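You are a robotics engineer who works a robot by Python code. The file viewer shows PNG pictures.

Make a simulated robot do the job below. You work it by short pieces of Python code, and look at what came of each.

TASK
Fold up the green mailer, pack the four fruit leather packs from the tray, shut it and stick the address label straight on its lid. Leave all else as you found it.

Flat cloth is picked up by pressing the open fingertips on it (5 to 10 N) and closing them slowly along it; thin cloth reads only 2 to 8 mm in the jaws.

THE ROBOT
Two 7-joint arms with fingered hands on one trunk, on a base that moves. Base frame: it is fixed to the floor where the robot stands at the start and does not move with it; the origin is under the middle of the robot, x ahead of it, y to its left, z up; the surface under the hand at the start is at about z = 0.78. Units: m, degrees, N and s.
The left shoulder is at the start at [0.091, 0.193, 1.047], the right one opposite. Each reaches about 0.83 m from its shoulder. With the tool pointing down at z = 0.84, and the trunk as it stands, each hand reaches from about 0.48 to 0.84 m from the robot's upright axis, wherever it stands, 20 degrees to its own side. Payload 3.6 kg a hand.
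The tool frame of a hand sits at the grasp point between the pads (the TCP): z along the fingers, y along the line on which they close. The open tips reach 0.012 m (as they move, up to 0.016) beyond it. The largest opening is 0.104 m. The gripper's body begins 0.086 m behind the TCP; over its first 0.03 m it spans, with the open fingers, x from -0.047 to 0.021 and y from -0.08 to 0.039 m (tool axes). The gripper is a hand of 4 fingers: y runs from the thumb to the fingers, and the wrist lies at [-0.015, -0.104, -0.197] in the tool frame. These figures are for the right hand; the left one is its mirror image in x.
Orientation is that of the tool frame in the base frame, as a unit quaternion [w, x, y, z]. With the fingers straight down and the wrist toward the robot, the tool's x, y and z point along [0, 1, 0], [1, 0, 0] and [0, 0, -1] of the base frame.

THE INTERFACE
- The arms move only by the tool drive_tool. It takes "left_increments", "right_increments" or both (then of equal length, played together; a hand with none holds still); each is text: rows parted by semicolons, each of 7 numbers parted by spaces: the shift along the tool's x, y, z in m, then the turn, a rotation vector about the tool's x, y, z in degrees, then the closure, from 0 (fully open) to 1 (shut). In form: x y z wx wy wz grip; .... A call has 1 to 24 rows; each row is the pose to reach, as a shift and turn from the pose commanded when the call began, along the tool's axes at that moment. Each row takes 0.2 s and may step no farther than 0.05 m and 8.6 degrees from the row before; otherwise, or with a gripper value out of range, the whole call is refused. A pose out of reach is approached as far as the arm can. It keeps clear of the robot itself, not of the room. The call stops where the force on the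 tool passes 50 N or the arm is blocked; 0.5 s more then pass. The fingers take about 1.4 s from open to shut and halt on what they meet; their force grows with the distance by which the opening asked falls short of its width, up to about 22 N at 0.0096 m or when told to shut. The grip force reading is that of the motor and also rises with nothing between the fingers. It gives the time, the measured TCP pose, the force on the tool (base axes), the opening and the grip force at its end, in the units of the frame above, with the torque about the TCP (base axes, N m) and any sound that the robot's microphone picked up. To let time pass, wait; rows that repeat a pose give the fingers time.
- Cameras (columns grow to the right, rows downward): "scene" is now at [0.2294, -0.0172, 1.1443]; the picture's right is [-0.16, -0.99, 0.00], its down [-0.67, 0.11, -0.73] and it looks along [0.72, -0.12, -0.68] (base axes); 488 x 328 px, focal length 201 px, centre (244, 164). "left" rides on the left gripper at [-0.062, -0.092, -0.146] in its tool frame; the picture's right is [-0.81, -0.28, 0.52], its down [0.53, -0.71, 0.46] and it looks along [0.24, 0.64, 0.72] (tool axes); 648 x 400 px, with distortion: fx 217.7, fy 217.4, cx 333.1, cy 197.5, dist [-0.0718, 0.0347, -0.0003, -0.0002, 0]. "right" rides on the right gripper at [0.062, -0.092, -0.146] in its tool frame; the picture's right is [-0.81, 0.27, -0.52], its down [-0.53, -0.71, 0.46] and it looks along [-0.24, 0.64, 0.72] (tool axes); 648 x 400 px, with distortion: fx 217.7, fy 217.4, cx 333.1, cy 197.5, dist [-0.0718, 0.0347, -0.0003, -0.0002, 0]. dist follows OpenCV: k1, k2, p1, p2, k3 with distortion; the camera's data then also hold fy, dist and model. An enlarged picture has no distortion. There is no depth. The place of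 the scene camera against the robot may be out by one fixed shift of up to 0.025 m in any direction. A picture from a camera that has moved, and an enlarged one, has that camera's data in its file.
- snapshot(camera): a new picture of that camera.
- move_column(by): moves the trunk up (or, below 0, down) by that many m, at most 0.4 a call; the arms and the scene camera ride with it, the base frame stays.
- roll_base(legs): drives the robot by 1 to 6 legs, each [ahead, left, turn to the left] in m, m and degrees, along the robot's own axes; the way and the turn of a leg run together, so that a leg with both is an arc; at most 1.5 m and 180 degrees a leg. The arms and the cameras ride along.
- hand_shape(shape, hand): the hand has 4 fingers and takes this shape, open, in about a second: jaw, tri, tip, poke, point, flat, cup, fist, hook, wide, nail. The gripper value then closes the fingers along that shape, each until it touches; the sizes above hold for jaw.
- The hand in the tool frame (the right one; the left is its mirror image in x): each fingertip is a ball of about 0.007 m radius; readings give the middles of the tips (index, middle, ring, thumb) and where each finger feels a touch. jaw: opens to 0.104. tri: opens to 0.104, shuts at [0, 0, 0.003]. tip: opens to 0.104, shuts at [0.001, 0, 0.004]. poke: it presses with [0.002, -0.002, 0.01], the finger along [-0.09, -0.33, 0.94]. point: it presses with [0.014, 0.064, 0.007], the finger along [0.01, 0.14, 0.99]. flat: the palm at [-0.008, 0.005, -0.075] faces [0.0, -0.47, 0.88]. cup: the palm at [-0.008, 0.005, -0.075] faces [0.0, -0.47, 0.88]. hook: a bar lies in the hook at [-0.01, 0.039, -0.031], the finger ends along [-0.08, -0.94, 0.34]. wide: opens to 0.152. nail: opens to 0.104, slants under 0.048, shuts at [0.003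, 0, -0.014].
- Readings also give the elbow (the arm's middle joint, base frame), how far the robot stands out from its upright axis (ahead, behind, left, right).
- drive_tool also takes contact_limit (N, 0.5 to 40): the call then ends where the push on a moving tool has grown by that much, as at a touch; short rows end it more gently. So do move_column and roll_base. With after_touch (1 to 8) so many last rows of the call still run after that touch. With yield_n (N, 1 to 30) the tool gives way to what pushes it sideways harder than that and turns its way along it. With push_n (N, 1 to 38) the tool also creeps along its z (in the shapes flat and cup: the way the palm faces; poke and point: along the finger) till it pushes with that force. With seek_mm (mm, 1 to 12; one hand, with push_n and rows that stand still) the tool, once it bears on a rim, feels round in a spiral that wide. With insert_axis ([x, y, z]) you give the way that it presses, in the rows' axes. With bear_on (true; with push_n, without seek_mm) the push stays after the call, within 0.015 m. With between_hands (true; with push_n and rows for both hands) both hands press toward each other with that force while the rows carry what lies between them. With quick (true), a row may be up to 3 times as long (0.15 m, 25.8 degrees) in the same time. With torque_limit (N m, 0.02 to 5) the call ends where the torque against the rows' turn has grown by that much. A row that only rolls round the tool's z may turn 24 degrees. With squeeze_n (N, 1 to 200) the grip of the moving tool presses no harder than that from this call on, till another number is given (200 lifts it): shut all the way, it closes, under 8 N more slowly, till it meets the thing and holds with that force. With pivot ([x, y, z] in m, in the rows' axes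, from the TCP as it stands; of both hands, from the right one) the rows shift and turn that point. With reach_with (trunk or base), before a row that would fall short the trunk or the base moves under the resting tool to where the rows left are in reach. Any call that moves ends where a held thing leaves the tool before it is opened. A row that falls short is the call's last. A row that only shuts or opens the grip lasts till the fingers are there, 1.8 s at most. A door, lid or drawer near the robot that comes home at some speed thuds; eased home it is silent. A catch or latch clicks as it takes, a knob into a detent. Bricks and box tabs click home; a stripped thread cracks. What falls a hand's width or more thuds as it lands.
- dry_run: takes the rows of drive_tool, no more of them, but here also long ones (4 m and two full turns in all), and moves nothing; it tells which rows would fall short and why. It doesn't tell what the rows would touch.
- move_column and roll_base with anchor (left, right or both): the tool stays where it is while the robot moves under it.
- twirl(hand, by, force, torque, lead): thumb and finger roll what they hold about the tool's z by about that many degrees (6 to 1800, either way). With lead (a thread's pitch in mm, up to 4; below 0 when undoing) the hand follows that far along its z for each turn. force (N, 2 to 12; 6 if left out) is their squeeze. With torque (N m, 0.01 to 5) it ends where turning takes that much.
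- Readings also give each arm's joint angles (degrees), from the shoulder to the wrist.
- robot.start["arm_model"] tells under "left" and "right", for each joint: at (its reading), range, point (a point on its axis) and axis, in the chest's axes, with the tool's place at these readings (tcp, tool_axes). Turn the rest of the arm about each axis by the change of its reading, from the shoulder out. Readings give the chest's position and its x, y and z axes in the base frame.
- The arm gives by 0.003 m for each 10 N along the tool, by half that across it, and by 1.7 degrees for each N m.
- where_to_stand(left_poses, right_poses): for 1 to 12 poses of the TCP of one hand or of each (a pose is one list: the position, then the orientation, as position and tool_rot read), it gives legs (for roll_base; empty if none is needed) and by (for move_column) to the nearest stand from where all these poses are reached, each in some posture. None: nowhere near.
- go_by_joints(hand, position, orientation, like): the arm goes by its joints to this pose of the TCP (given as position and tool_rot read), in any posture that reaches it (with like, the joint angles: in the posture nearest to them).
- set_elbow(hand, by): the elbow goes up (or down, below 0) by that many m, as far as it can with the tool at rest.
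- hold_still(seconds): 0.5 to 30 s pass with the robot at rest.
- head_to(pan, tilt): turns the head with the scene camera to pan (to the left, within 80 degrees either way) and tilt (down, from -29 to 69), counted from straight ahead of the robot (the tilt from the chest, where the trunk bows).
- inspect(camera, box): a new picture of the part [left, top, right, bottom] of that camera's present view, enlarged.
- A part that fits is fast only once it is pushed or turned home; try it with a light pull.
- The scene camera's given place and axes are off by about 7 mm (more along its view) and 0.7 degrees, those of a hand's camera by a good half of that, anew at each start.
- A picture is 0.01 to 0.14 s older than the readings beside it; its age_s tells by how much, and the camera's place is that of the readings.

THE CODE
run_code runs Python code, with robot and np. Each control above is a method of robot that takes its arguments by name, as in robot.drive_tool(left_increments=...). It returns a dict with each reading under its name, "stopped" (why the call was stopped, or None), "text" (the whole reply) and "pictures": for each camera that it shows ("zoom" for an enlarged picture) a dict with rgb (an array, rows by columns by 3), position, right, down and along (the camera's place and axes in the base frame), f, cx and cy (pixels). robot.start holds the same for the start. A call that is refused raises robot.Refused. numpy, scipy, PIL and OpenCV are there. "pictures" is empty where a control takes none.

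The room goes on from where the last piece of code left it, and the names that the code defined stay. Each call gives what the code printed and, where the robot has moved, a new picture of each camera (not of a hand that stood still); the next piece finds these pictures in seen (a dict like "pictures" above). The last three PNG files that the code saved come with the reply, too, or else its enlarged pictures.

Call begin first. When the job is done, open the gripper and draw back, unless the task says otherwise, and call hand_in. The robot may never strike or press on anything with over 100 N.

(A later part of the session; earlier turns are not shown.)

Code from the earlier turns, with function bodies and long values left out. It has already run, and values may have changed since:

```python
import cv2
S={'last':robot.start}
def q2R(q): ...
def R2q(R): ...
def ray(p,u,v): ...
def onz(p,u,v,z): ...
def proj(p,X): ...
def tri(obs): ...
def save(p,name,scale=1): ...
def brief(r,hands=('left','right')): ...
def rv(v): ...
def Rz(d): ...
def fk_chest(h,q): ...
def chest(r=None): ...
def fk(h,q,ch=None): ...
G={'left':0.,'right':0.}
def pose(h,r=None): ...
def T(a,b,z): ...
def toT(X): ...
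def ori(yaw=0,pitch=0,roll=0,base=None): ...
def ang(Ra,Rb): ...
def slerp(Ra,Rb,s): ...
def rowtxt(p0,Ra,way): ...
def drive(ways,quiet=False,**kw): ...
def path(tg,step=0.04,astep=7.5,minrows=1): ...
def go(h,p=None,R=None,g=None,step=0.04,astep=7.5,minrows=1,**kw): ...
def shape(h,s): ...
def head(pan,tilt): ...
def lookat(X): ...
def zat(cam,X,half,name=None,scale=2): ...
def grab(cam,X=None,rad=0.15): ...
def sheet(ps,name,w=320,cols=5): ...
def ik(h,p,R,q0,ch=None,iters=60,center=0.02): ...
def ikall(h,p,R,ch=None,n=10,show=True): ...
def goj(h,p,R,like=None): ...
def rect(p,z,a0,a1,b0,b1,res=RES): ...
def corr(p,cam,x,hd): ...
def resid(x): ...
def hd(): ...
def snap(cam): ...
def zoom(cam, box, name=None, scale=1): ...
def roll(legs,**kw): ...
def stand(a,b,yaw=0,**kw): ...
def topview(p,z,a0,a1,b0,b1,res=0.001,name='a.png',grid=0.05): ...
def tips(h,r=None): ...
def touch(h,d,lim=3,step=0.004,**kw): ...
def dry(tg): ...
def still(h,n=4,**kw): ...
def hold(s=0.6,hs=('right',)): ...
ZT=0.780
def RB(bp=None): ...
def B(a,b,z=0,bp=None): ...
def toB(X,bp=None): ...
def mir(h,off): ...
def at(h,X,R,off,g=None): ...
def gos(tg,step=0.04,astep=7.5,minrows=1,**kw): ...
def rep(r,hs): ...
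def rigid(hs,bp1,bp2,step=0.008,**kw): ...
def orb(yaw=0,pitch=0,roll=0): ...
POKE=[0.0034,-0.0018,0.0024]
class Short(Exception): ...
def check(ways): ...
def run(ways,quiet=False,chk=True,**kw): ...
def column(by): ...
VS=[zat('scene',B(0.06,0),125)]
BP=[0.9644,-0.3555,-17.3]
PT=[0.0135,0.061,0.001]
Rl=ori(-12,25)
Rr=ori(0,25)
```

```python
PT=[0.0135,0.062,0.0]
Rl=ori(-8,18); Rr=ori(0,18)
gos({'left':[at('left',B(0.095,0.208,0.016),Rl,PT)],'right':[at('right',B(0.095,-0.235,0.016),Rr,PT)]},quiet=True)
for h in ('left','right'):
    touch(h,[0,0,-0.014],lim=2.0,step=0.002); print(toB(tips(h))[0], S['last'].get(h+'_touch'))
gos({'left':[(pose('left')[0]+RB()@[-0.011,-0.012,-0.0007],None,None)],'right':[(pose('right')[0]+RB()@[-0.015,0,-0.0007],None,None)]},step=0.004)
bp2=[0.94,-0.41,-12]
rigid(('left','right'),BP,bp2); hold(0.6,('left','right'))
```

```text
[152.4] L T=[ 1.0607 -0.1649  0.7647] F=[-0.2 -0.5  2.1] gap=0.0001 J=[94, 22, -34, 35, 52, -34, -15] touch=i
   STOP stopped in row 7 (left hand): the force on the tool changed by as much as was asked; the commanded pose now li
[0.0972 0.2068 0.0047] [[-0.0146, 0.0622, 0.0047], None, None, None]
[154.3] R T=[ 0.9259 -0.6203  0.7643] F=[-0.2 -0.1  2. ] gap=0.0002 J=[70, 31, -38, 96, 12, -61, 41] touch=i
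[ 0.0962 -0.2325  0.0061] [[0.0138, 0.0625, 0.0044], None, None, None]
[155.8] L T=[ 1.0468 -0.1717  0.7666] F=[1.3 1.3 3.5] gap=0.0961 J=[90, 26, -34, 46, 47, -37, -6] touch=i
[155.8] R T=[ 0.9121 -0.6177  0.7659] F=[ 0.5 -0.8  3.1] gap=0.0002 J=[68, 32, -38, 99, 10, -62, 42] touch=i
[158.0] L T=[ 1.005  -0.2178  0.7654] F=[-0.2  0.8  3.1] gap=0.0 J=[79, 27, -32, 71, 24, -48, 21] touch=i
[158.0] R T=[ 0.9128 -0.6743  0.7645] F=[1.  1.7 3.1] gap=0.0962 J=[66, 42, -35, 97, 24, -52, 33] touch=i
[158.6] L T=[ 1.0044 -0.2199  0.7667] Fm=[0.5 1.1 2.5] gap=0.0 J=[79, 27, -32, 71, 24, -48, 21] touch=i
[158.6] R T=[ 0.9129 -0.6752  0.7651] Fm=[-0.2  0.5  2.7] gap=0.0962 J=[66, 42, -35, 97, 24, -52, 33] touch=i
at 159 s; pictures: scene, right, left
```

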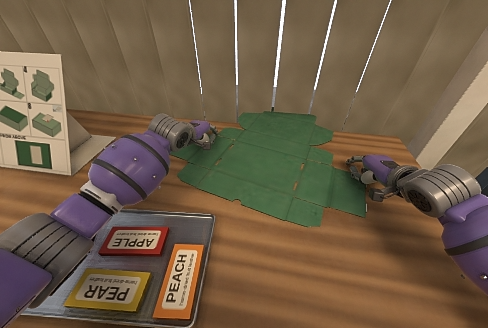

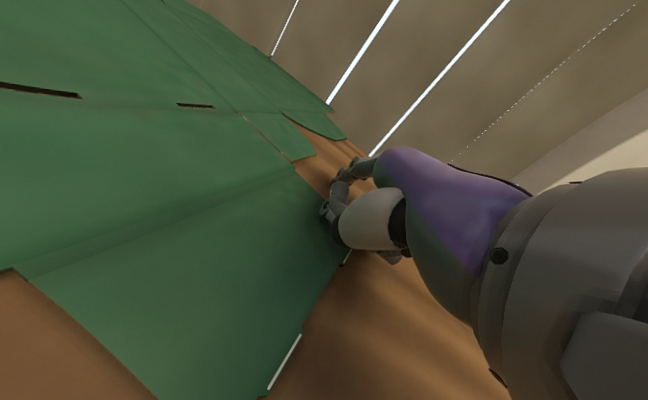

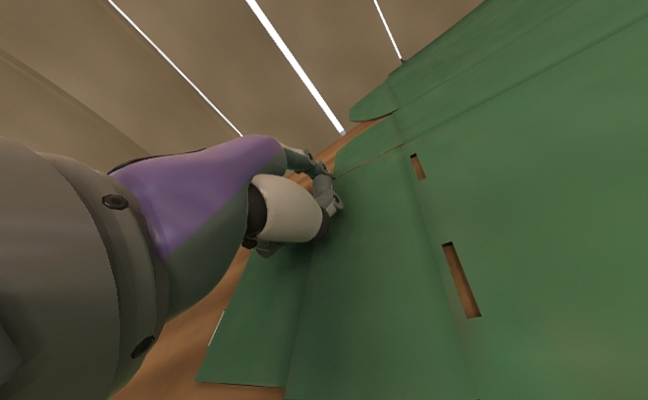

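```python
BP=bp2
bp2=[0.89,-0.555,-1]
rigid(('left','right'),BP,bp2,step=0.01); BP=bp2
bp2=[0.84,-0.59,0]
rigid(('left','right'),BP,bp2,step=0.01); BP=bp2
gos({h:[(pose(h)[0]+T(0.006,0.003 if h=='left' else 0,0.0),None,None),(pose(h)[0]+T(0.006,0.003,0.08),None,None)] for h in ('left','right')})
gos({'left':[(T(0.78,-0.15,0.95),ori(-25,15),None)],'right':[(T(0.80,-0.80,0.95),ori(10,15),None)]})
stand(0.25,-0.56)
lookat(B(0.03,0))
VS=[zat('scene',B(0.03,0),160)]
im=topview(VS[0],ZT+0.002,0.65,1.28,-0.92,-0.26,res=0.0005)
```

```text
[161.8] L T=[ 0.9675 -0.2793  0.77  ] F=[ 0.2 -0.6 -0.3] gap=0.0 J=[75, 26, -39, 85, 9, -60, 41]
[161.8] R T=[ 0.9138 -0.7416  0.7653] F=[-0.1 -0.   2.1] gap=0.0962 J=[68, 52, -37, 91, 44, -39, 19] touch=i
   STOP stopped in row 10 (left hand): the arm was blocked (forearm on something outside); the commanded pose is now t
    the left forearm leant on something, up to 54 N:  | hardest press of base, trunk or arm so far: 53 N | stops so far: 1
Traceback (most recent call last):
  File "code30", line 4, in <module>
    rigid(('left','right'),BP,bp2,step=0.01); BP=bp2
    ~~~~~^^^^^^^^^^^^^^^^^^^^^^^^^^^^^^^^^^^
  File "code25", line 6, in rigid
    return gos(tg,step=step,astep=2,**kw)
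  File "code24", line 15, in gos
    def gos(tg,step=0.04,astep=7.5,minrows=1,**kw): return run(path(tg,step,astep,minrows),**kw)
                                                           ~~~^^^^^^^^^^^^^^^^^^^^^^^^^^^^^^^^^^
  File "code27", line 17, in run
    if 'contact_limit' not in kw and 'torque_limit' not in kw: raise Short('stopped '+r['stopped'])
                                                               ^^^^^^^^^^^^^^^^^^^^^^^^^^^^^^^^^^^^
Short: stopped stopped in row 10 (left hand): the arm was blocked (forearm on something outside); the commanded pose is now the measured one
at 162 s; hardest press of base, trunk or arm so far: 53 N; pictures: scene, right, left
```

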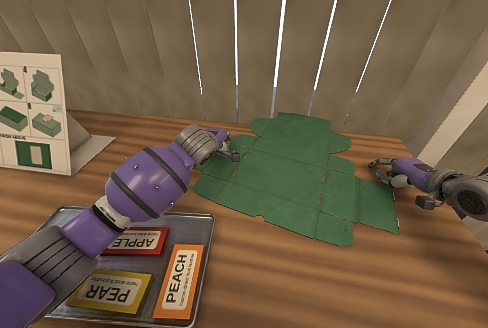

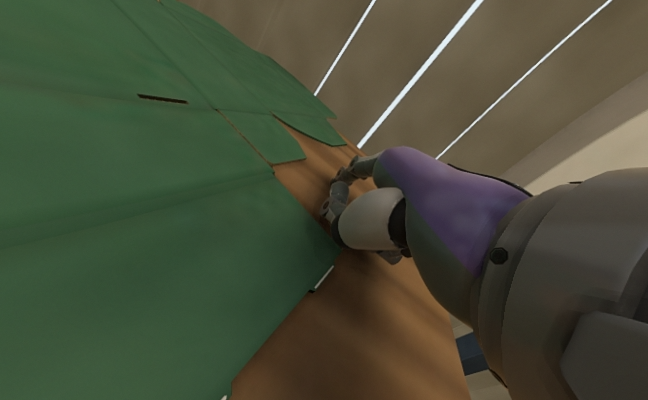

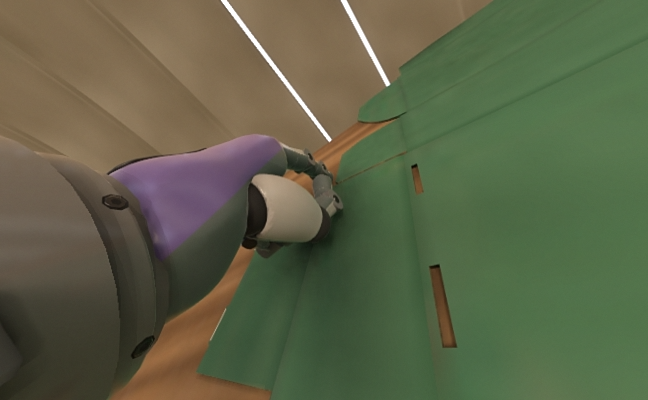

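```python
r=S['last']
for h in ('left','right'):
    p,R,pts,_=fk(h,r[h+'_joint angles']); print(h,toT(r[h+'_elbow'])); print(np.array([toT(x) for x in pts]))
pL0=pose('left'); 
go('left',pose('left')[0]+T(0.004,0.002,0.05),chk=False)
r=robot.set_elbow(hand='left',by=0.12); S['last']=r; rep(r,['left']); print(toT(r['left_elbow']))
column(0.06)
```

```text
left [ 0.5541 -0.1351  0.8676]
[[ 0.3466 -0.3214  1.0733]
 [ 0.3468 -0.2534  1.0733]
 [ 0.4023 -0.2127  1.0098]
 [ 0.5541 -0.1343  0.8706]
 [ 0.6441 -0.1693  0.8732]
 [ 0.8027 -0.2734  0.922 ]
 [ 0.8484 -0.2708  0.8914]]
right [ 0.4783 -0.8722  0.9147]
[[ 0.3456 -0.5706  1.0733]
 [ 0.3454 -0.6386  1.0733]
 [ 0.3774 -0.7121  1.0249]
 [ 0.4791 -0.8729  0.9137]
 [ 0.5745 -0.8609  0.9045]
 [ 0.7556 -0.7872  0.9168]
 [ 0.8004 -0.7788  0.886 ]]
[162.7] L T=[ 0.969  -0.2769  0.8217] F=[ 0.2 -0.4 -0.3] gap=0.0 J=[79, 26, -37, 89, 12, -66, 39]
    hardest press of base, trunk or arm so far: 53 N | stops so far: 1
[164.2] L T=[ 0.9688 -0.2765  0.8216] F=[-0.4 -0.2 -0.2] gap=0.0 J=[108, 40, -84, 89, 26, -56, 70]
    hardest press of base, trunk or arm so far: 53 N | stops so far: 1
[ 0.5985 -0.075   1.0019]
trunk [-0.363, 0.174] [ 0.3209 -0.4458  1.1398] None
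at 165 s; hardest press of base, trunk or arm so far: 53 N; pictures: scene, right, left
```

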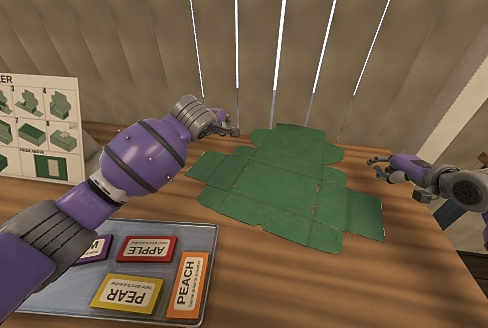

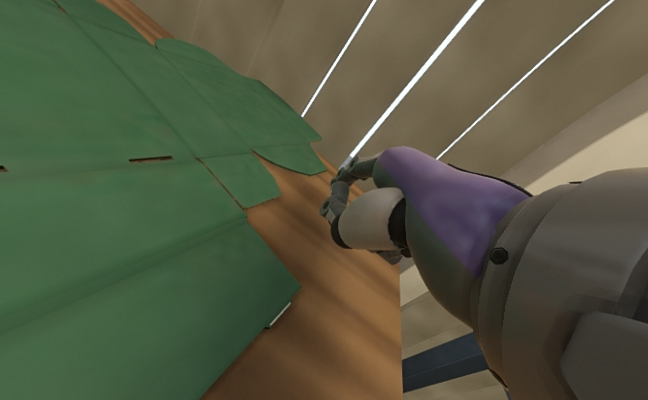

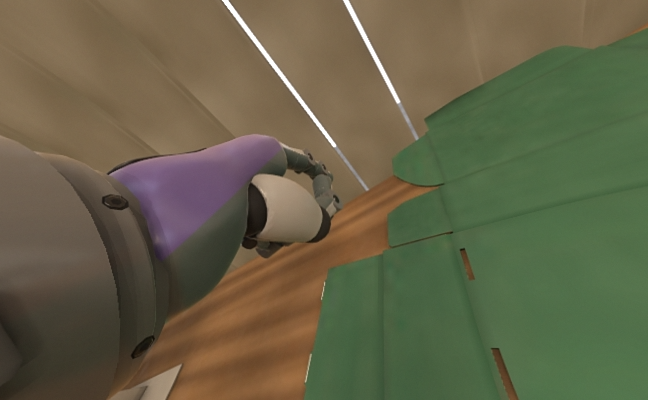

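```python
def elbow(h,z,quiet=True):
    dz=z-S['last'][h+'_elbow'][2]
    r=robot.set_elbow(hand=h,by=float(dz)); S['last']=r
    if not quiet: rep(r,[h]); print('elbow',toT(r[h+'_elbow']))
    return r
def rep(r,hs):
    for h in hs:
        mf=r.get(h+'_mean force'); F=toT(mf if mf is not None else r[h+'_force'])
        tc=r.get(h+'_touch'); tc='' if not tc else ' touch='+''.join(n for n,x in zip('imrt',tc) if x is not None)
        print(f"[{r['clock']}] {h[0].upper()} T={toT(r[h+'_position'])} F{'m' if mf is not None else ''}={np.round(F,1)} gap={r[h+'_finger_gap']} J={np.round(r[h+'_joint angles']).astype(int).tolist()} ez={r[h+'_elbow'][2]:.2f}{tc}")
    if r['stopped']: print('   STOP',r['stopped'][:110])
    ex=[f"{k}: {r[k]}" for k in r if k not in robot.start and not any(s in k for s in ('mean force','_touch','joints allow','stopped in row','hardest press','stops so far'))]
    if ex: print('   ',' | '.join(ex))
EZ=0.99
def wrist_z(p,R): return min((p+R@[0,-0.104,-0.197])[2],(p+R@[0,-0.13,-0.215])[2])
def run(ways,quiet=False,chk=True,guard=True,**kw):
    n=len(next(iter(ways.values())))
    for h,w in ways.items():
        wz=min(wrist_z(p,R) for p,R,g in w)
        if wz<0.875: raise Short(f'{h} wrist low {wz:.3f}')
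    if chk:
        t=check(ways)
        if t: raise Short(t[:700])
    i=0
    while i<n:
        j=i+1
        while j<n and j-i<24 and all(np.linalg.norm(w[j][0]-w[i][0])<0.09 and ang(w[j][1],w[i][1])<25 for w in ways.values()): j+=1
        if 'after_touch' in kw or not guard: j=min(n,i+24)
        for h in ways:
            if guard and S['last'][h+'_elbow'][2]<EZ: elbow(h,EZ+0.05)
            if S['last'][h+'_elbow'][2]<0.93: raise Short(h+' elbow low')
        r=drive({h:w[i:j] for h,w in ways.items()},quiet=True,**kw)
        if r['stopped']:
            if 'contact_limit' not in kw and 'torque_limit' not in kw: raise Short('stopped '+r['stopped'])
            return r
        bad=[h for h,w in ways.items() if np.linalg.norm(pose(h)[0]-w[j-1][0])>0.015]
        if bad and not ('push_n' in kw or 'yield_n' in kw): rep(r,list(ways)); raise Short(str(bad))
        i=j
    if not quiet: rep(r,list(ways))
    return r
def greenmask(im):
    f=im.astype(float); return (f[...,1]>f[...,0]*1.12)&(f[...,1]>f[...,2]*1.1)
def brect(p,z,a0,a1,b0,b1,res):
    A,Bb=np.meshgrid(np.arange(a1,a0,-res),np.arange(b1,b0,-res),indexing='ij')
    X=np.stack([A,Bb,np.full_like(A,z)],-1).reshape(-1,3)@RB().T+B(0,0,0)
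    uv=proj(p,X).reshape(*A.shape,2).astype(np.float32)
    return cv2.remap(p['rgb'],uv[...,0]-0.5,uv[...,1]-0.5,cv2.INTER_CUBIC)
def slots(p,show=False):
    res=0.0005; im=brect(p,ZT*0+0.0012,-0.13,0.13,-0.17,0.17,res); f=im.astype(float)
    m=((f[...,0]>f[...,1]*0.95)&(f[...,0]>f[...,2]*1.25)).astype(np.uint8)
    n,lab,stt,cen=cv2.connectedComponentsWithStats(m); out=[]
    for i in range(1,n):
        if 100<stt[i,4]<1200 and 35<stt[i,3]<80 and stt[i,2]<35: out.append((0.13-cen[i][1]*res,0.17-cen[i][0]*res))
    if show: save(im,'b.png')
    return np.array(out)
gos({'left':[(T(0.80,-0.10,0.98),ori(-25,10),None)],'right':[(T(0.82,-0.80,0.95),ori(10,10),None)]})
BP=[0.915,-0.485,-6]
lookat(B(-0.05,0.05))
p=zat('scene',B(-0.05,0.05),240)
im=topview(p,ZT+0.002,0.45,1.3,-0.9,0.1,res=0.001)
print(slots(zat('scene',B(0,0),70)))
```

```text
[171.2] L T=[ 0.7996 -0.0979  0.9804] F=[-0.2 -0.1  0.6] gap=0.0 J=[105, 83, -68, 105, 92, -50, -4] ez=1.12
[171.2] R T=[ 0.8192 -0.8     0.9513] F=[-0.1  0.2  0. ] gap=0.0959 J=[96, 79, -63, 107, 71, -50, 21] ez=1.11
[[ 0.0361  0.1323]
 [ 0.0017 -0.0969]
 [-0.0463  0.145 ]
 [-0.0807 -0.0843]]
at 172 s; hardest press of base, trunk or arm so far: 53 N; pictures: scene, right, left, a.png
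```

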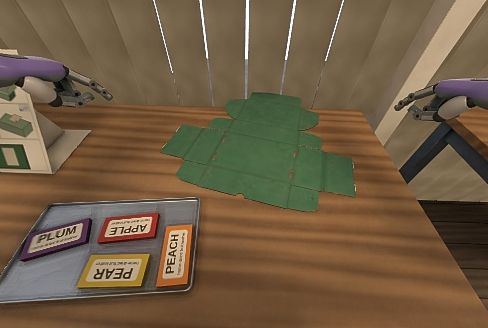

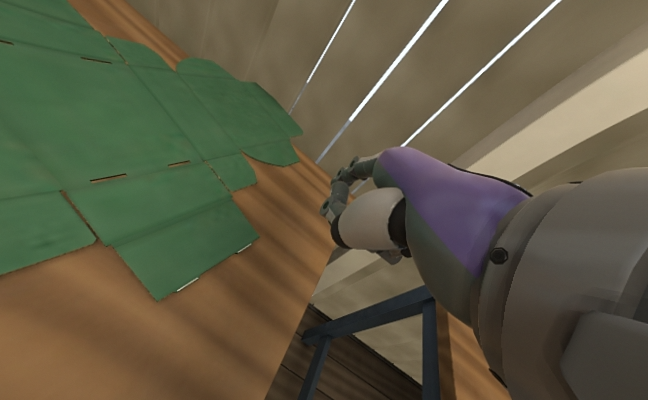

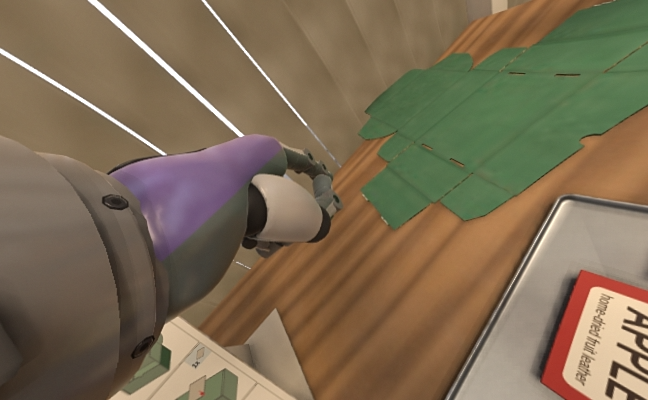

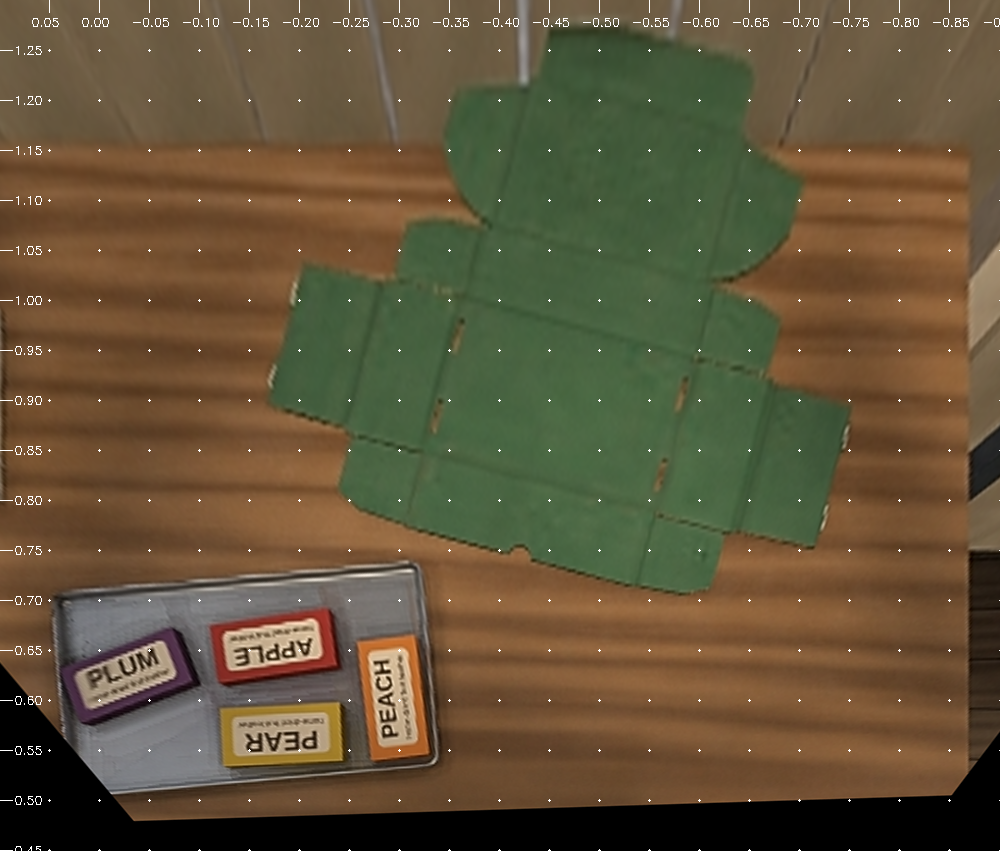

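```python
SL=np.array([[0.0417,0.116],[0.0417,-0.116],[-0.0417,0.116],[-0.0417,-0.116]])
def fitbp(obs,model):
    global BP
    obs=np.array(obs);model=np.array(model); mo=obs.mean(0);mm=model.mean(0)
    Hm=(model-mm).T@(obs-mo); th=np.arctan2(Hm[0,1]-Hm[1,0],Hm[0,0]+Hm[1,1]); Rm=Rz(np.degrees(th))[:2,:2]
    t=mo-Rm@mm; c=toT(B(t[0],t[1])); BP=[float(c[0]),float(c[1]),float(BP[2]+np.degrees(th))]
    print('BP',np.round(BP,4),'n',len(obs),'res mm',np.round(1000*np.linalg.norm(model@Rm.T+t-obs,axis=1),1))
def locate(p=None):
    p=p or zat('scene',B(0,0),80); s=slots(p)
    if len(s)<2: print('slots not found',s); return
    m=[SL[np.argmin(np.linalg.norm(SL-x,axis=1))] for x in s]; fitbp(s,m)
locate(); locate(); print(slots(zoom('right',[40,30,230,200])), slots(zoom('left',[400,50,600,190])))
shape('right','nail'); go('right',g=0.62)
NT=[0.0017,-0.0262,-0.0149]
Rl=orb(-25,5); Rr=orb(90,6)
gos({'left':[at('left',B(-0.04,0.03,0.08),Rl,PT)],'right':[at('right',B(-0.112,-0.215,0.08),Rr,NT)]})
gos({'left':[at('left',B(-0.04,0.03,0.016),Rl,PT)],'right':[at('right',B(-0.112,-0.215,0.03),Rr,NT)]},quiet=True)
touch('left',[0,0,-0.014],lim=2.5,step=0.002); print(toB(tips('left'))[0])
touch('right',[0,0,-0.03],lim=2,step=0.002); print(toB(tips('right')), S['last'].get('right_touch'),S['last']['right_fingertips'])
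zat('scene',tips('right')[3],35,'a.png'); zat('right',tips('right')[3],55,'b.png')
```

```text
BP [  0.8953  -0.4587 -14.5894] n 4 res mm [0.3 0.  0.1 0.2]
BP [  0.8952  -0.4588 -14.553 ] n 4 res mm [0.3 0.2 0.3 0.1]
[[ 0.0385  0.1186]
 [ 0.038  -0.1145]
 [-0.0428  0.1192]
 [-0.0452 -0.1141]] [[ 0.0427 -0.1231]
 [ 0.0414  0.1117]
 [-0.0421 -0.1219]
 [-0.0426  0.1126]]
right nail [[0.0001, 0.058, 0.0021], [-0.0087, -0.0043, -0.0472], [-0.0255, -0.0064, -0.0551], [0.001, -0.0553, 0.0036]] 0.097
[174.8] R T=[ 0.8204 -0.7988  0.9502] Fm=[-0.1  0.   0.2] gap=0.0389 J=[96, 79, -63, 107, 71, -50, 21] ez=1.11
[178.1] L T=[ 0.823  -0.3684  0.8549] F=[0.5 0.4 0. ] gap=0.0 J=[101, 46, -80, 105, 59, -50, 25] ez=1.05
[178.1] R T=[ 0.7407 -0.6129  0.8464] F=[ 0.8 -0.5 -0.1] gap=0.0399 J=[91, 62, -70, 105, 104, -54, -45] ez=1.06
[180.7] L T=[ 0.8261 -0.3736  0.7827] F=[-0.2  0.6  2.1] gap=0.0 J=[94, 43, -83, 99, 52, -42, 25] ez=1.02 touch=i
   STOP stopped in row 7 (left hand): the force on the tool changed by as much as was asked; the commanded pose now li
[-0.0377  0.0257  0.0088]
[183.8] R T=[ 0.7415 -0.613   0.7763] F=[0.9 0.4 0.5] gap=0.04 J=[83, 59, -71, 99, 103, -48, -53] ez=1.02 touch=t
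   STOP stopped in row 13 (right hand): the force on the tool changed by as much as was asked; the commanded pose now 
[[-0.1107 -0.1622  0.0129]
 [-0.1009 -0.1974  0.042 ]
 [-0.0846 -0.201   0.0503]
 [-0.1115 -0.2171  0.0083]] [None, None, None, [-0.0023, -0.0309, -0.0074]] [[0.0006, 0.0273, -0.0138], [-0.0092, -0.0046, -0.0464], [-0.0255, -0.0073, -0.055], [0.0014, -0.0278, -0.015]]
at 184 s; hardest press of base, trunk or arm so far: 53 N; pictures: scene, right, left, a.png, b.png
```

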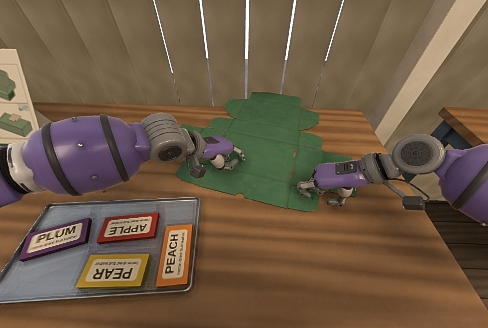

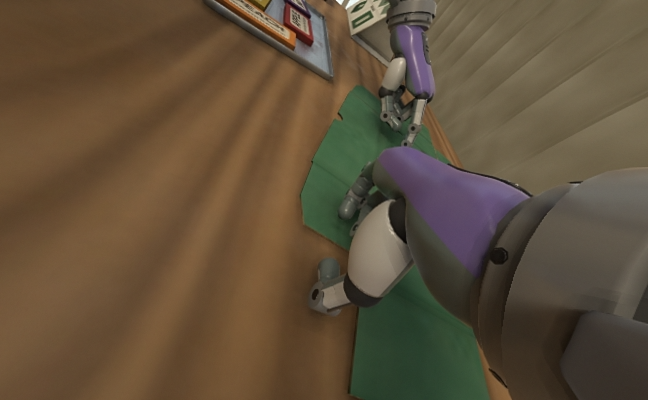

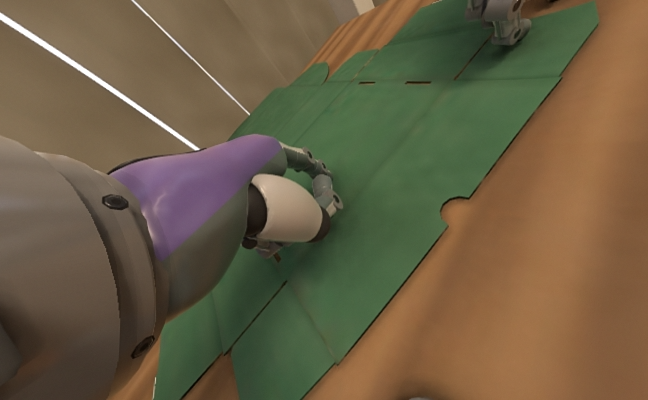

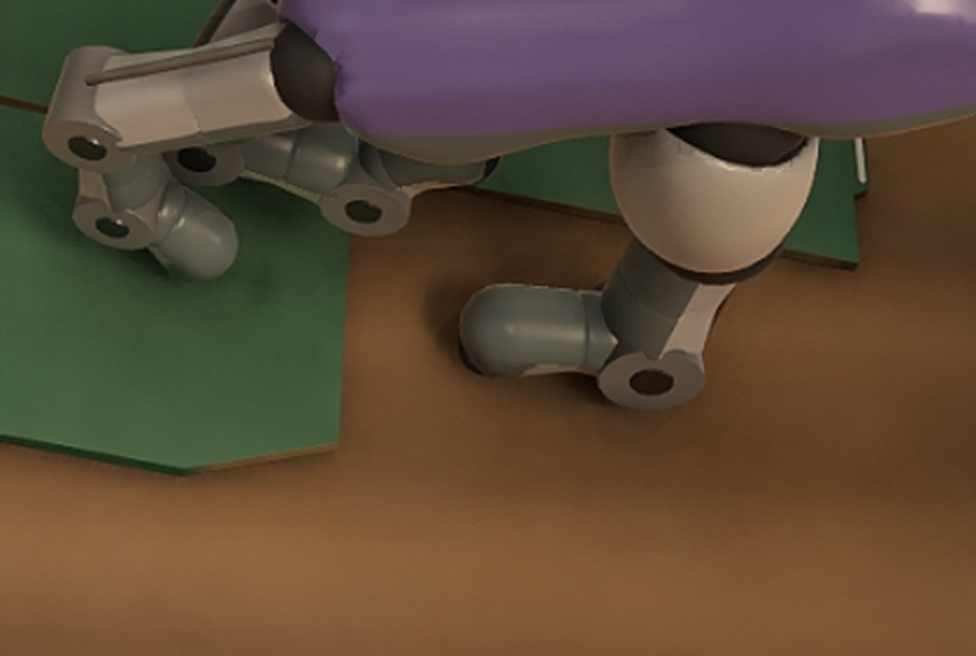

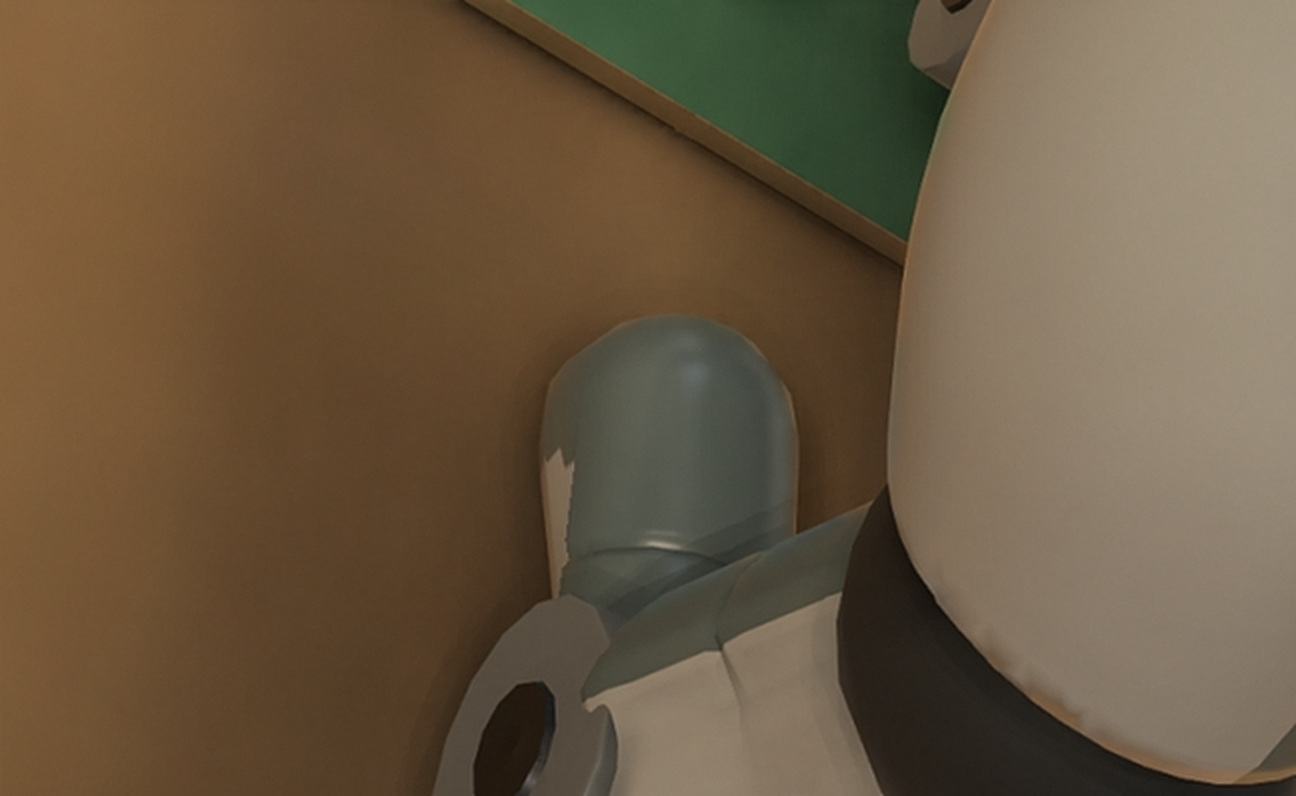

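```python
go('left',pose('left')[0]+[0,0,-0.004],minrows=2); hold(0.6,('left',)); print(S['last']['left_fingertips'][0])
go('right',pose('right')[0]+[0,0,-0.001],minrows=2); hold(0.6,('right',)); print(S['last'].get('right_touch'))
for i in range(4):
    go('right',pose('right')[0]+RB()@[0,0.008,0],step=0.002,contact_limit=5,quiet=True); hold(0.5,('right',)); print(toB(tips('right'))[3],S['last'].get('right_touch'))
zat('scene',tips('right')[3],35,'a.png'); zat('right',tips('right')[3],55,'b.png'); locate()
```

```text
[184.7] L T=[ 0.8259 -0.3725  0.7821] F=[-0.1 -0.4  5.2] gap=0.0961 J=[94, 43, -83, 99, 52, -41, 25] ez=1.02 touch=i
[185.3] L T=[ 0.8259 -0.3725  0.782 ] Fm=[-0.9  0.5  4.6] gap=0.0961 J=[94, 43, -83, 99, 52, -41, 25] ez=1.02 touch=i
[-0.0144, 0.0628, -0.0003]
[185.7] R T=[ 0.7412 -0.613   0.7761] F=[ 0.2 -0.3  1.3] gap=0.04 J=[83, 59, -71, 99, 103, -48, -53] ez=1.02 touch=t
[186.3] R T=[ 0.741  -0.6132  0.7761] Fm=[ 0.1 -0.1  1.5] gap=0.04 J=[83, 59, -71, 99, 103, -48, -53] ez=1.02 touch=t
[None, None, None, [-0.003, -0.0302, -0.0074]]
[187.9] R T=[ 0.7433 -0.6056  0.7772] Fm=[-0.3 -0.8  2.6] gap=0.0399 J=[83, 58, -71, 99, 101, -48, -51] ez=1.02 touch=t
[-0.1126 -0.2094  0.0093] [None, None, None, [-0.0018, -0.0303, -0.0064]]
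[189.7] R T=[ 0.7453 -0.5982  0.776 ] Fm=[-0.4  0.1  0.6] gap=0.0398 J=[84, 57, -71, 99, 100, -48, -50] ez=1.02 touch=t
[-0.1125 -0.2009  0.008 ] [None, None, None, [-0.0022, -0.0303, -0.0073]]
[191.4] R T=[ 0.7482 -0.5926  0.7751] F=[-0.   0.5  0.7] gap=0.0402 J=[84, 56, -71, 99, 99, -48, -48] ez=1.02 touch=t
   STOP stopped in row 4 (right hand): the force on the tool changed by as much as was asked; the commanded pose now l
[191.9] R T=[ 0.748  -0.5923  0.7756] Fm=[ 0.3 -1.   1.4] gap=0.0395 J=[84, 56, -71, 99, 99, -48, -48] ez=1.02 touch=t
[-0.1109 -0.1958  0.0076] [None, None, None, [-0.0017, -0.0285, -0.0071]]
[193.8] R T=[ 0.7486 -0.5839  0.7754] Fm=[-0.4 -1.6 -0.3] gap=0.0396 J=[84, 55, -72, 99, 98, -47, -47] ez=1.02 touch=t
[-0.1125 -0.1875  0.0074] [None, None, None, [-0.0012, -0.022, -0.0068]]
BP [  0.8936  -0.4673 -13.8489] n 3 res mm [14.8 32.7 18. ]
at 194 s; hardest press of base, trunk or arm so far: 53 N; pictures: scene, right, a.png, b.png
```

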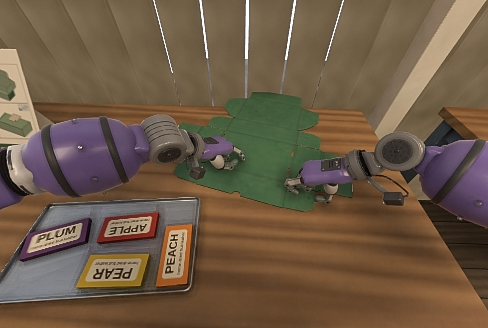

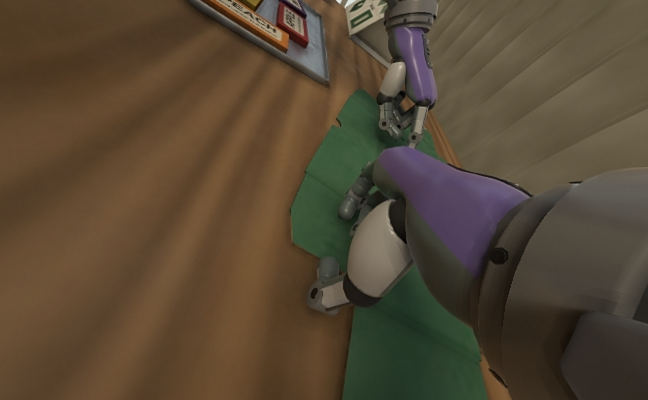

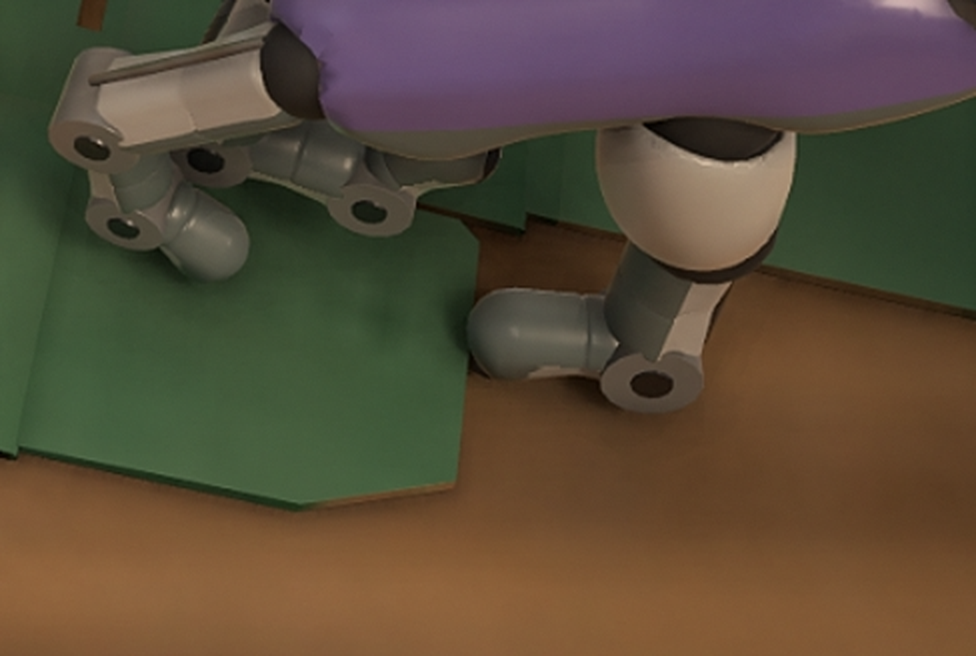

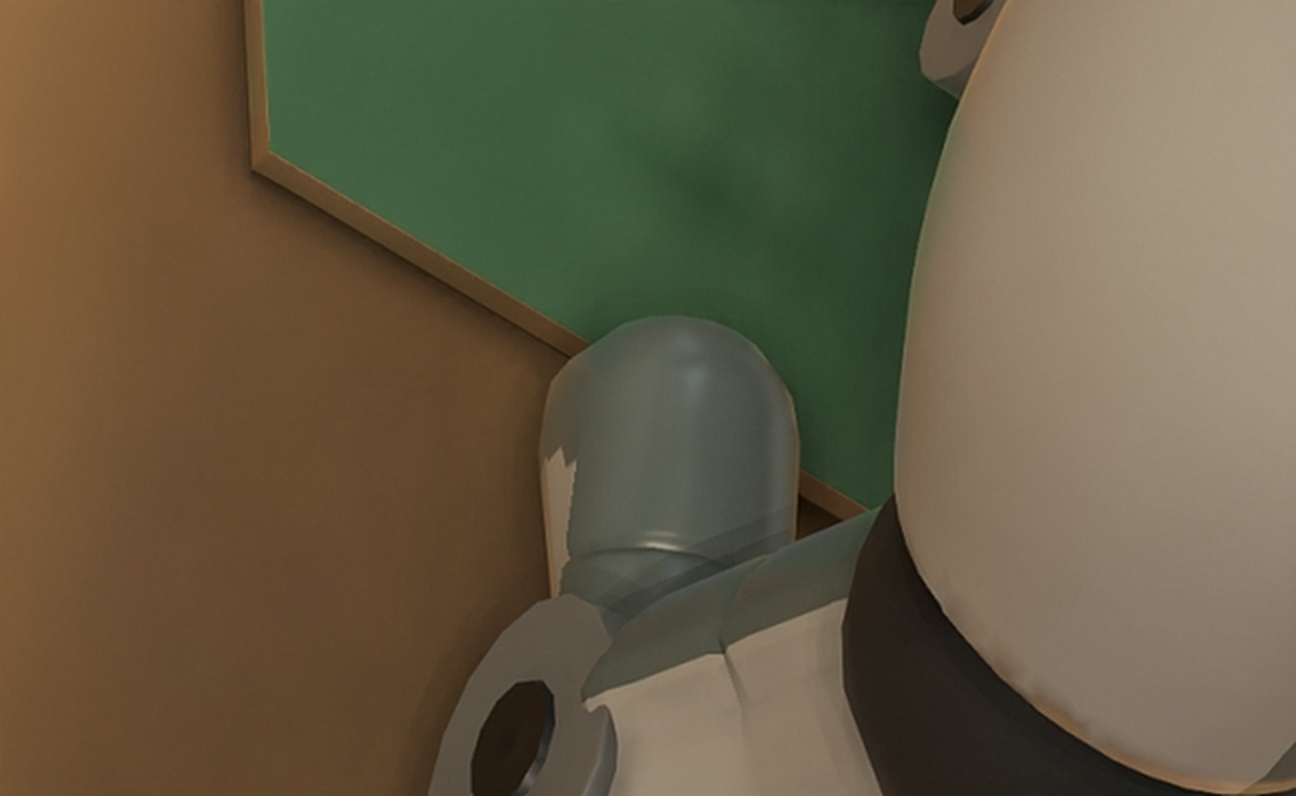

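```python
BP=[0.8952,-0.4588,-14.553]
go('right',pose('right')[0]+RB()@[0,0.004,0.006],step=0.001,quiet=True); hold(0.5,('right',)); print(toB(tips('right'))[3],S['last'].get('right_touch'))
zat('scene',tips('right')[3],35,'a.png'); zat('right',tips('right')[3],55,'b.png');
```

```text
[196.1] R T=[ 0.7513 -0.5794  0.7817] Fm=[-0.9 -1.4  0.1] gap=0.0395 J=[85, 54, -72, 99, 98, -48, -46] ez=1.02 touch=t
[-0.1118 -0.1828  0.0138] [None, None, None, [-0.0009, -0.0214, -0.0073]]
at 196 s; hardest press of base, trunk or arm so far: 53 N; pictures: scene, right, left, a.png, b.png
```

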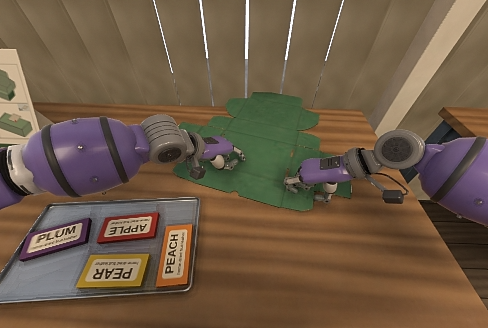

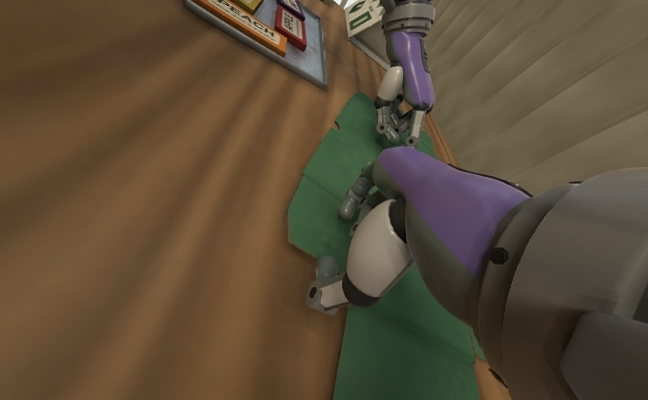

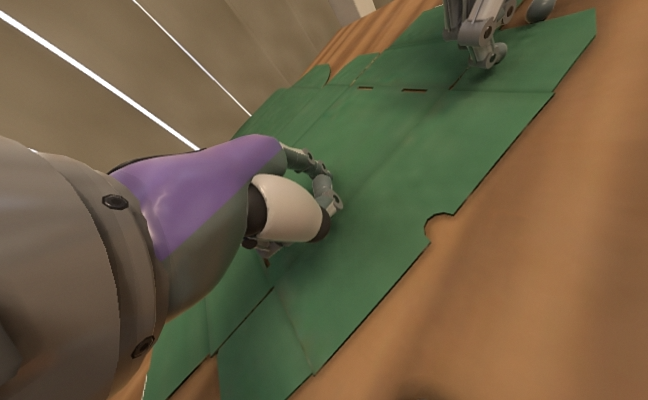

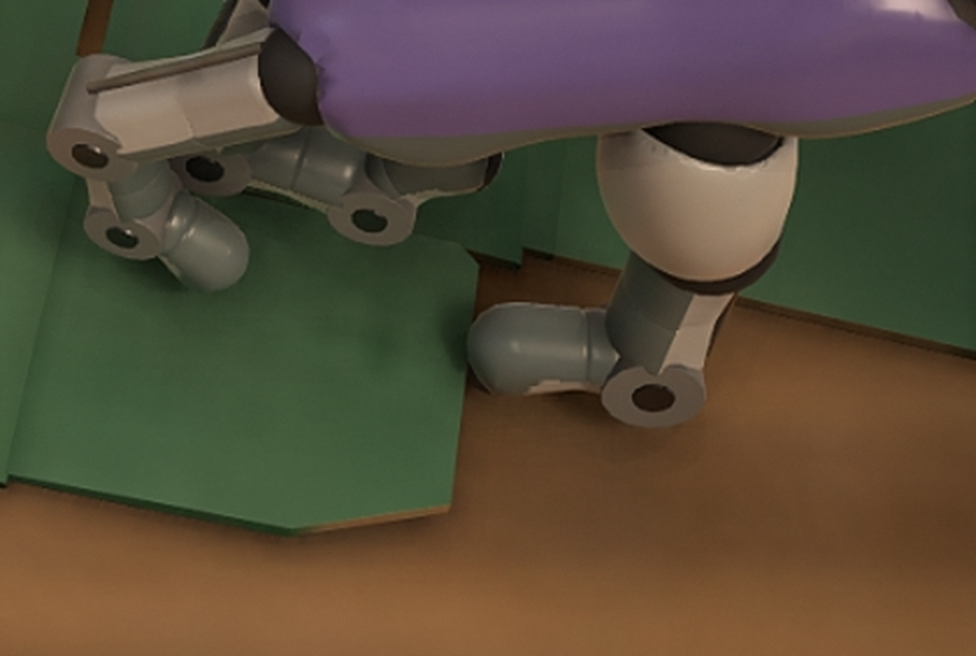

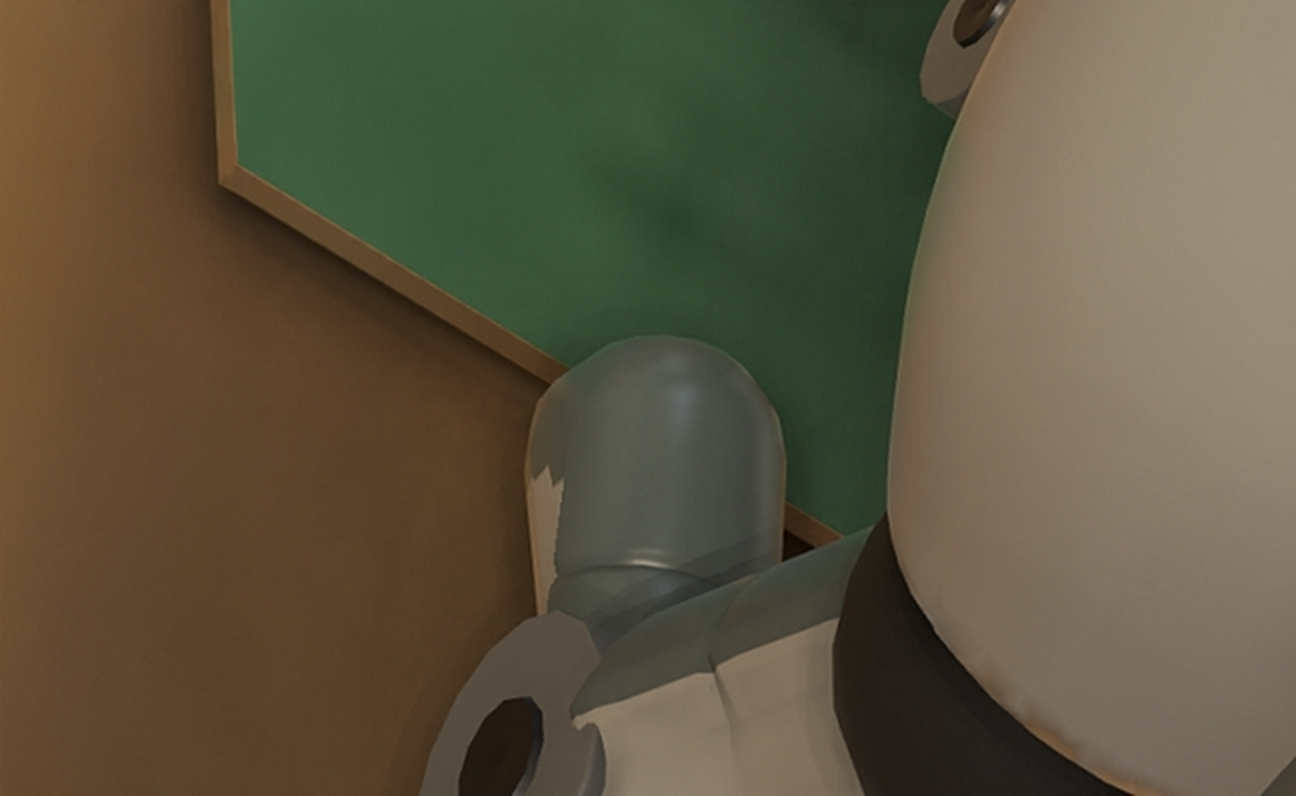

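```python
def locate(ps=None,tol=0.02):
    ps=ps or [zat('scene',B(0,0),80)]; O=[];M=[]
    for p in ps:
        for x in slots(p):
            d=np.linalg.norm(SL-x,axis=1)
            if d.min()<tol: O.append(x);M.append(SL[d.argmin()])
    if len(set(map(tuple,M)))<2: print('slots not found',O); return
    fitbp(O,M)
print(slots(zat('scene',B(0,0),80)), slots(zat('left',B(0,-0.116),70)))
NAIL=[-0.0009,-0.0214,-0.0073]
p,R=pose('right'); n0=toB(p+R@NAIL); print(n0)
def tp(h,off): p,R=pose(h); return p+R@mir(h,off)
Rr=R; Lr=0.069
th0=np.arcsin((n0[2]-0.001)/Lr); hb=n0[1]+Lr*np.cos(th0)
way=[]
for th in np.arange(8,47,3):
    t=np.radians(th); rr=Lr-0.002*th/45
    way.append(at('right',B(n0[0],hb-rr*np.cos(t),0.001+rr*np.sin(t)),Rr,NAIL,G['right']))
run({'right':way},guard=False); hold(0.6,('right','left')); print(S['last'].get('right_touch'))
zat('scene',tips('right')[3],60,'a.png');
```

```text
[[ 0.0398 -0.1082]
 [-0.0253 -0.1361]
 [-0.0362  0.0749]
 [-0.0437 -0.1048]] [[ 0.0432 -0.1085]
 [-0.0427 -0.1045]]
[-0.1081 -0.1749  0.0068]
[199.1] R T=[ 0.7566 -0.5611  0.8226] F=[ 0.1 -0.3 -0.4] gap=0.0396 J=[89, 53, -70, 102, 96, -52, -39] ez=1.03
[199.7] R T=[ 0.7566 -0.5613  0.8227] Fm=[ 0.5 -0.   0. ] gap=0.0396 J=[89, 53, -70, 102, 96, -52, -39] ez=1.03
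[199.7] L T=[ 0.8275 -0.3723  0.7823] Fm=[-0.1  0.5  1.7] gap=0.0959 J=[94, 43, -83, 99, 52, -41, 25] ez=1.02 touch=i
None
at 200 s; hardest press of base, trunk or arm so far: 53 N; pictures: scene, right, left, a.png
```

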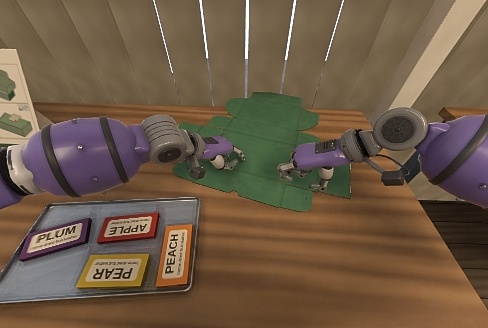

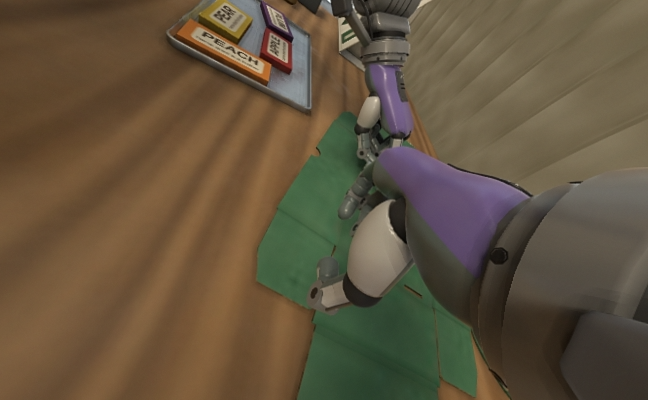

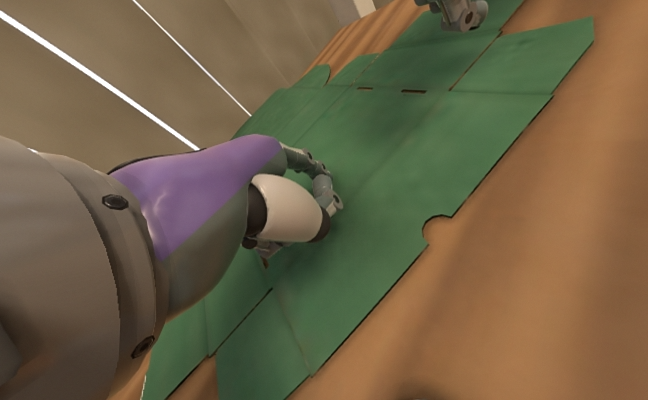

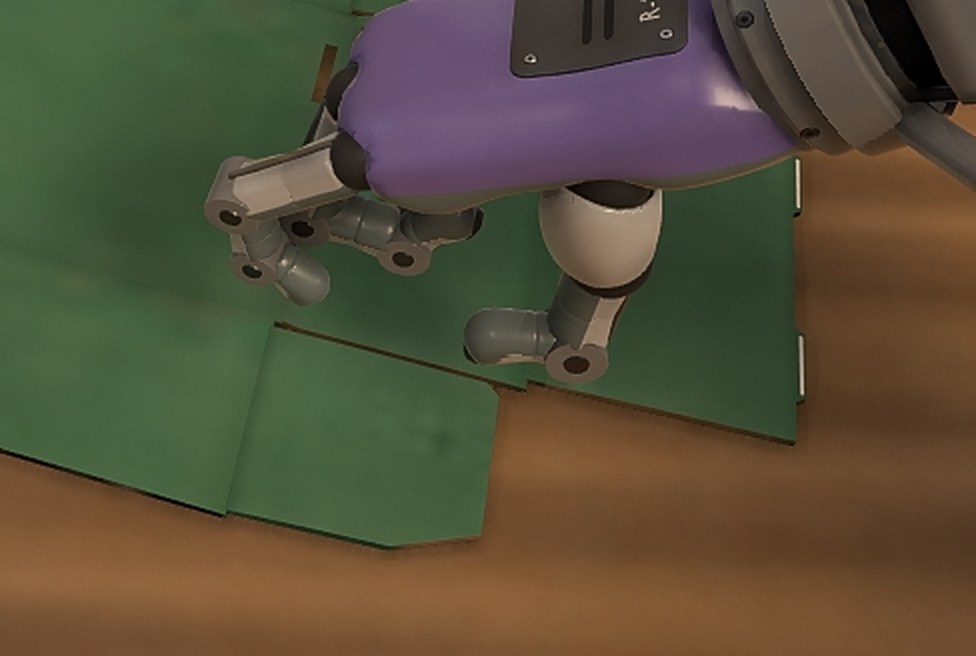

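```python
go('right',B(-0.15,-0.18,0.26),orb(100,0),quiet=True)
ims=[]
for g in (0.62,0.54,0.48,0.42,0.35,0.25):
    go('right',g=g,minrows=1,quiet=True); hold(0.5,()); print(g,S['last']['right_finger_gap'],S['last']['right_fingertips'][0],S['last']['right_fingertips'][3])
    ims.append(zat('scene',tp('right',[0,0,-0.025]),60))
sheet(ims,'a.png',480,3)
```

```text
0.62 0.0396 [0.0006, 0.0273, -0.0138] [0.0019, -0.028, -0.0151]
0.54 0.0464 [0.0012, 0.0315, -0.0134] [0.0011, -0.0327, -0.0136]
0.48 0.0539 [-0.0002, 0.0335, -0.0106] [-0.0001, -0.0345, -0.0093]
0.42 0.0602 [-0.0002, 0.0373, -0.0046] [-0.0001, -0.0378, -0.0052]
0.35 0.0665 [0.0005, 0.0415, 0.0009] [0.0003, -0.0413, 0.0004]
0.25 0.0765 [0.0002, 0.0464, 0.0035] [0.0009, -0.0471, 0.0028]
at 209 s; hardest press of base, trunk or arm so far: 53 N; pictures: scene, right, a.png
```

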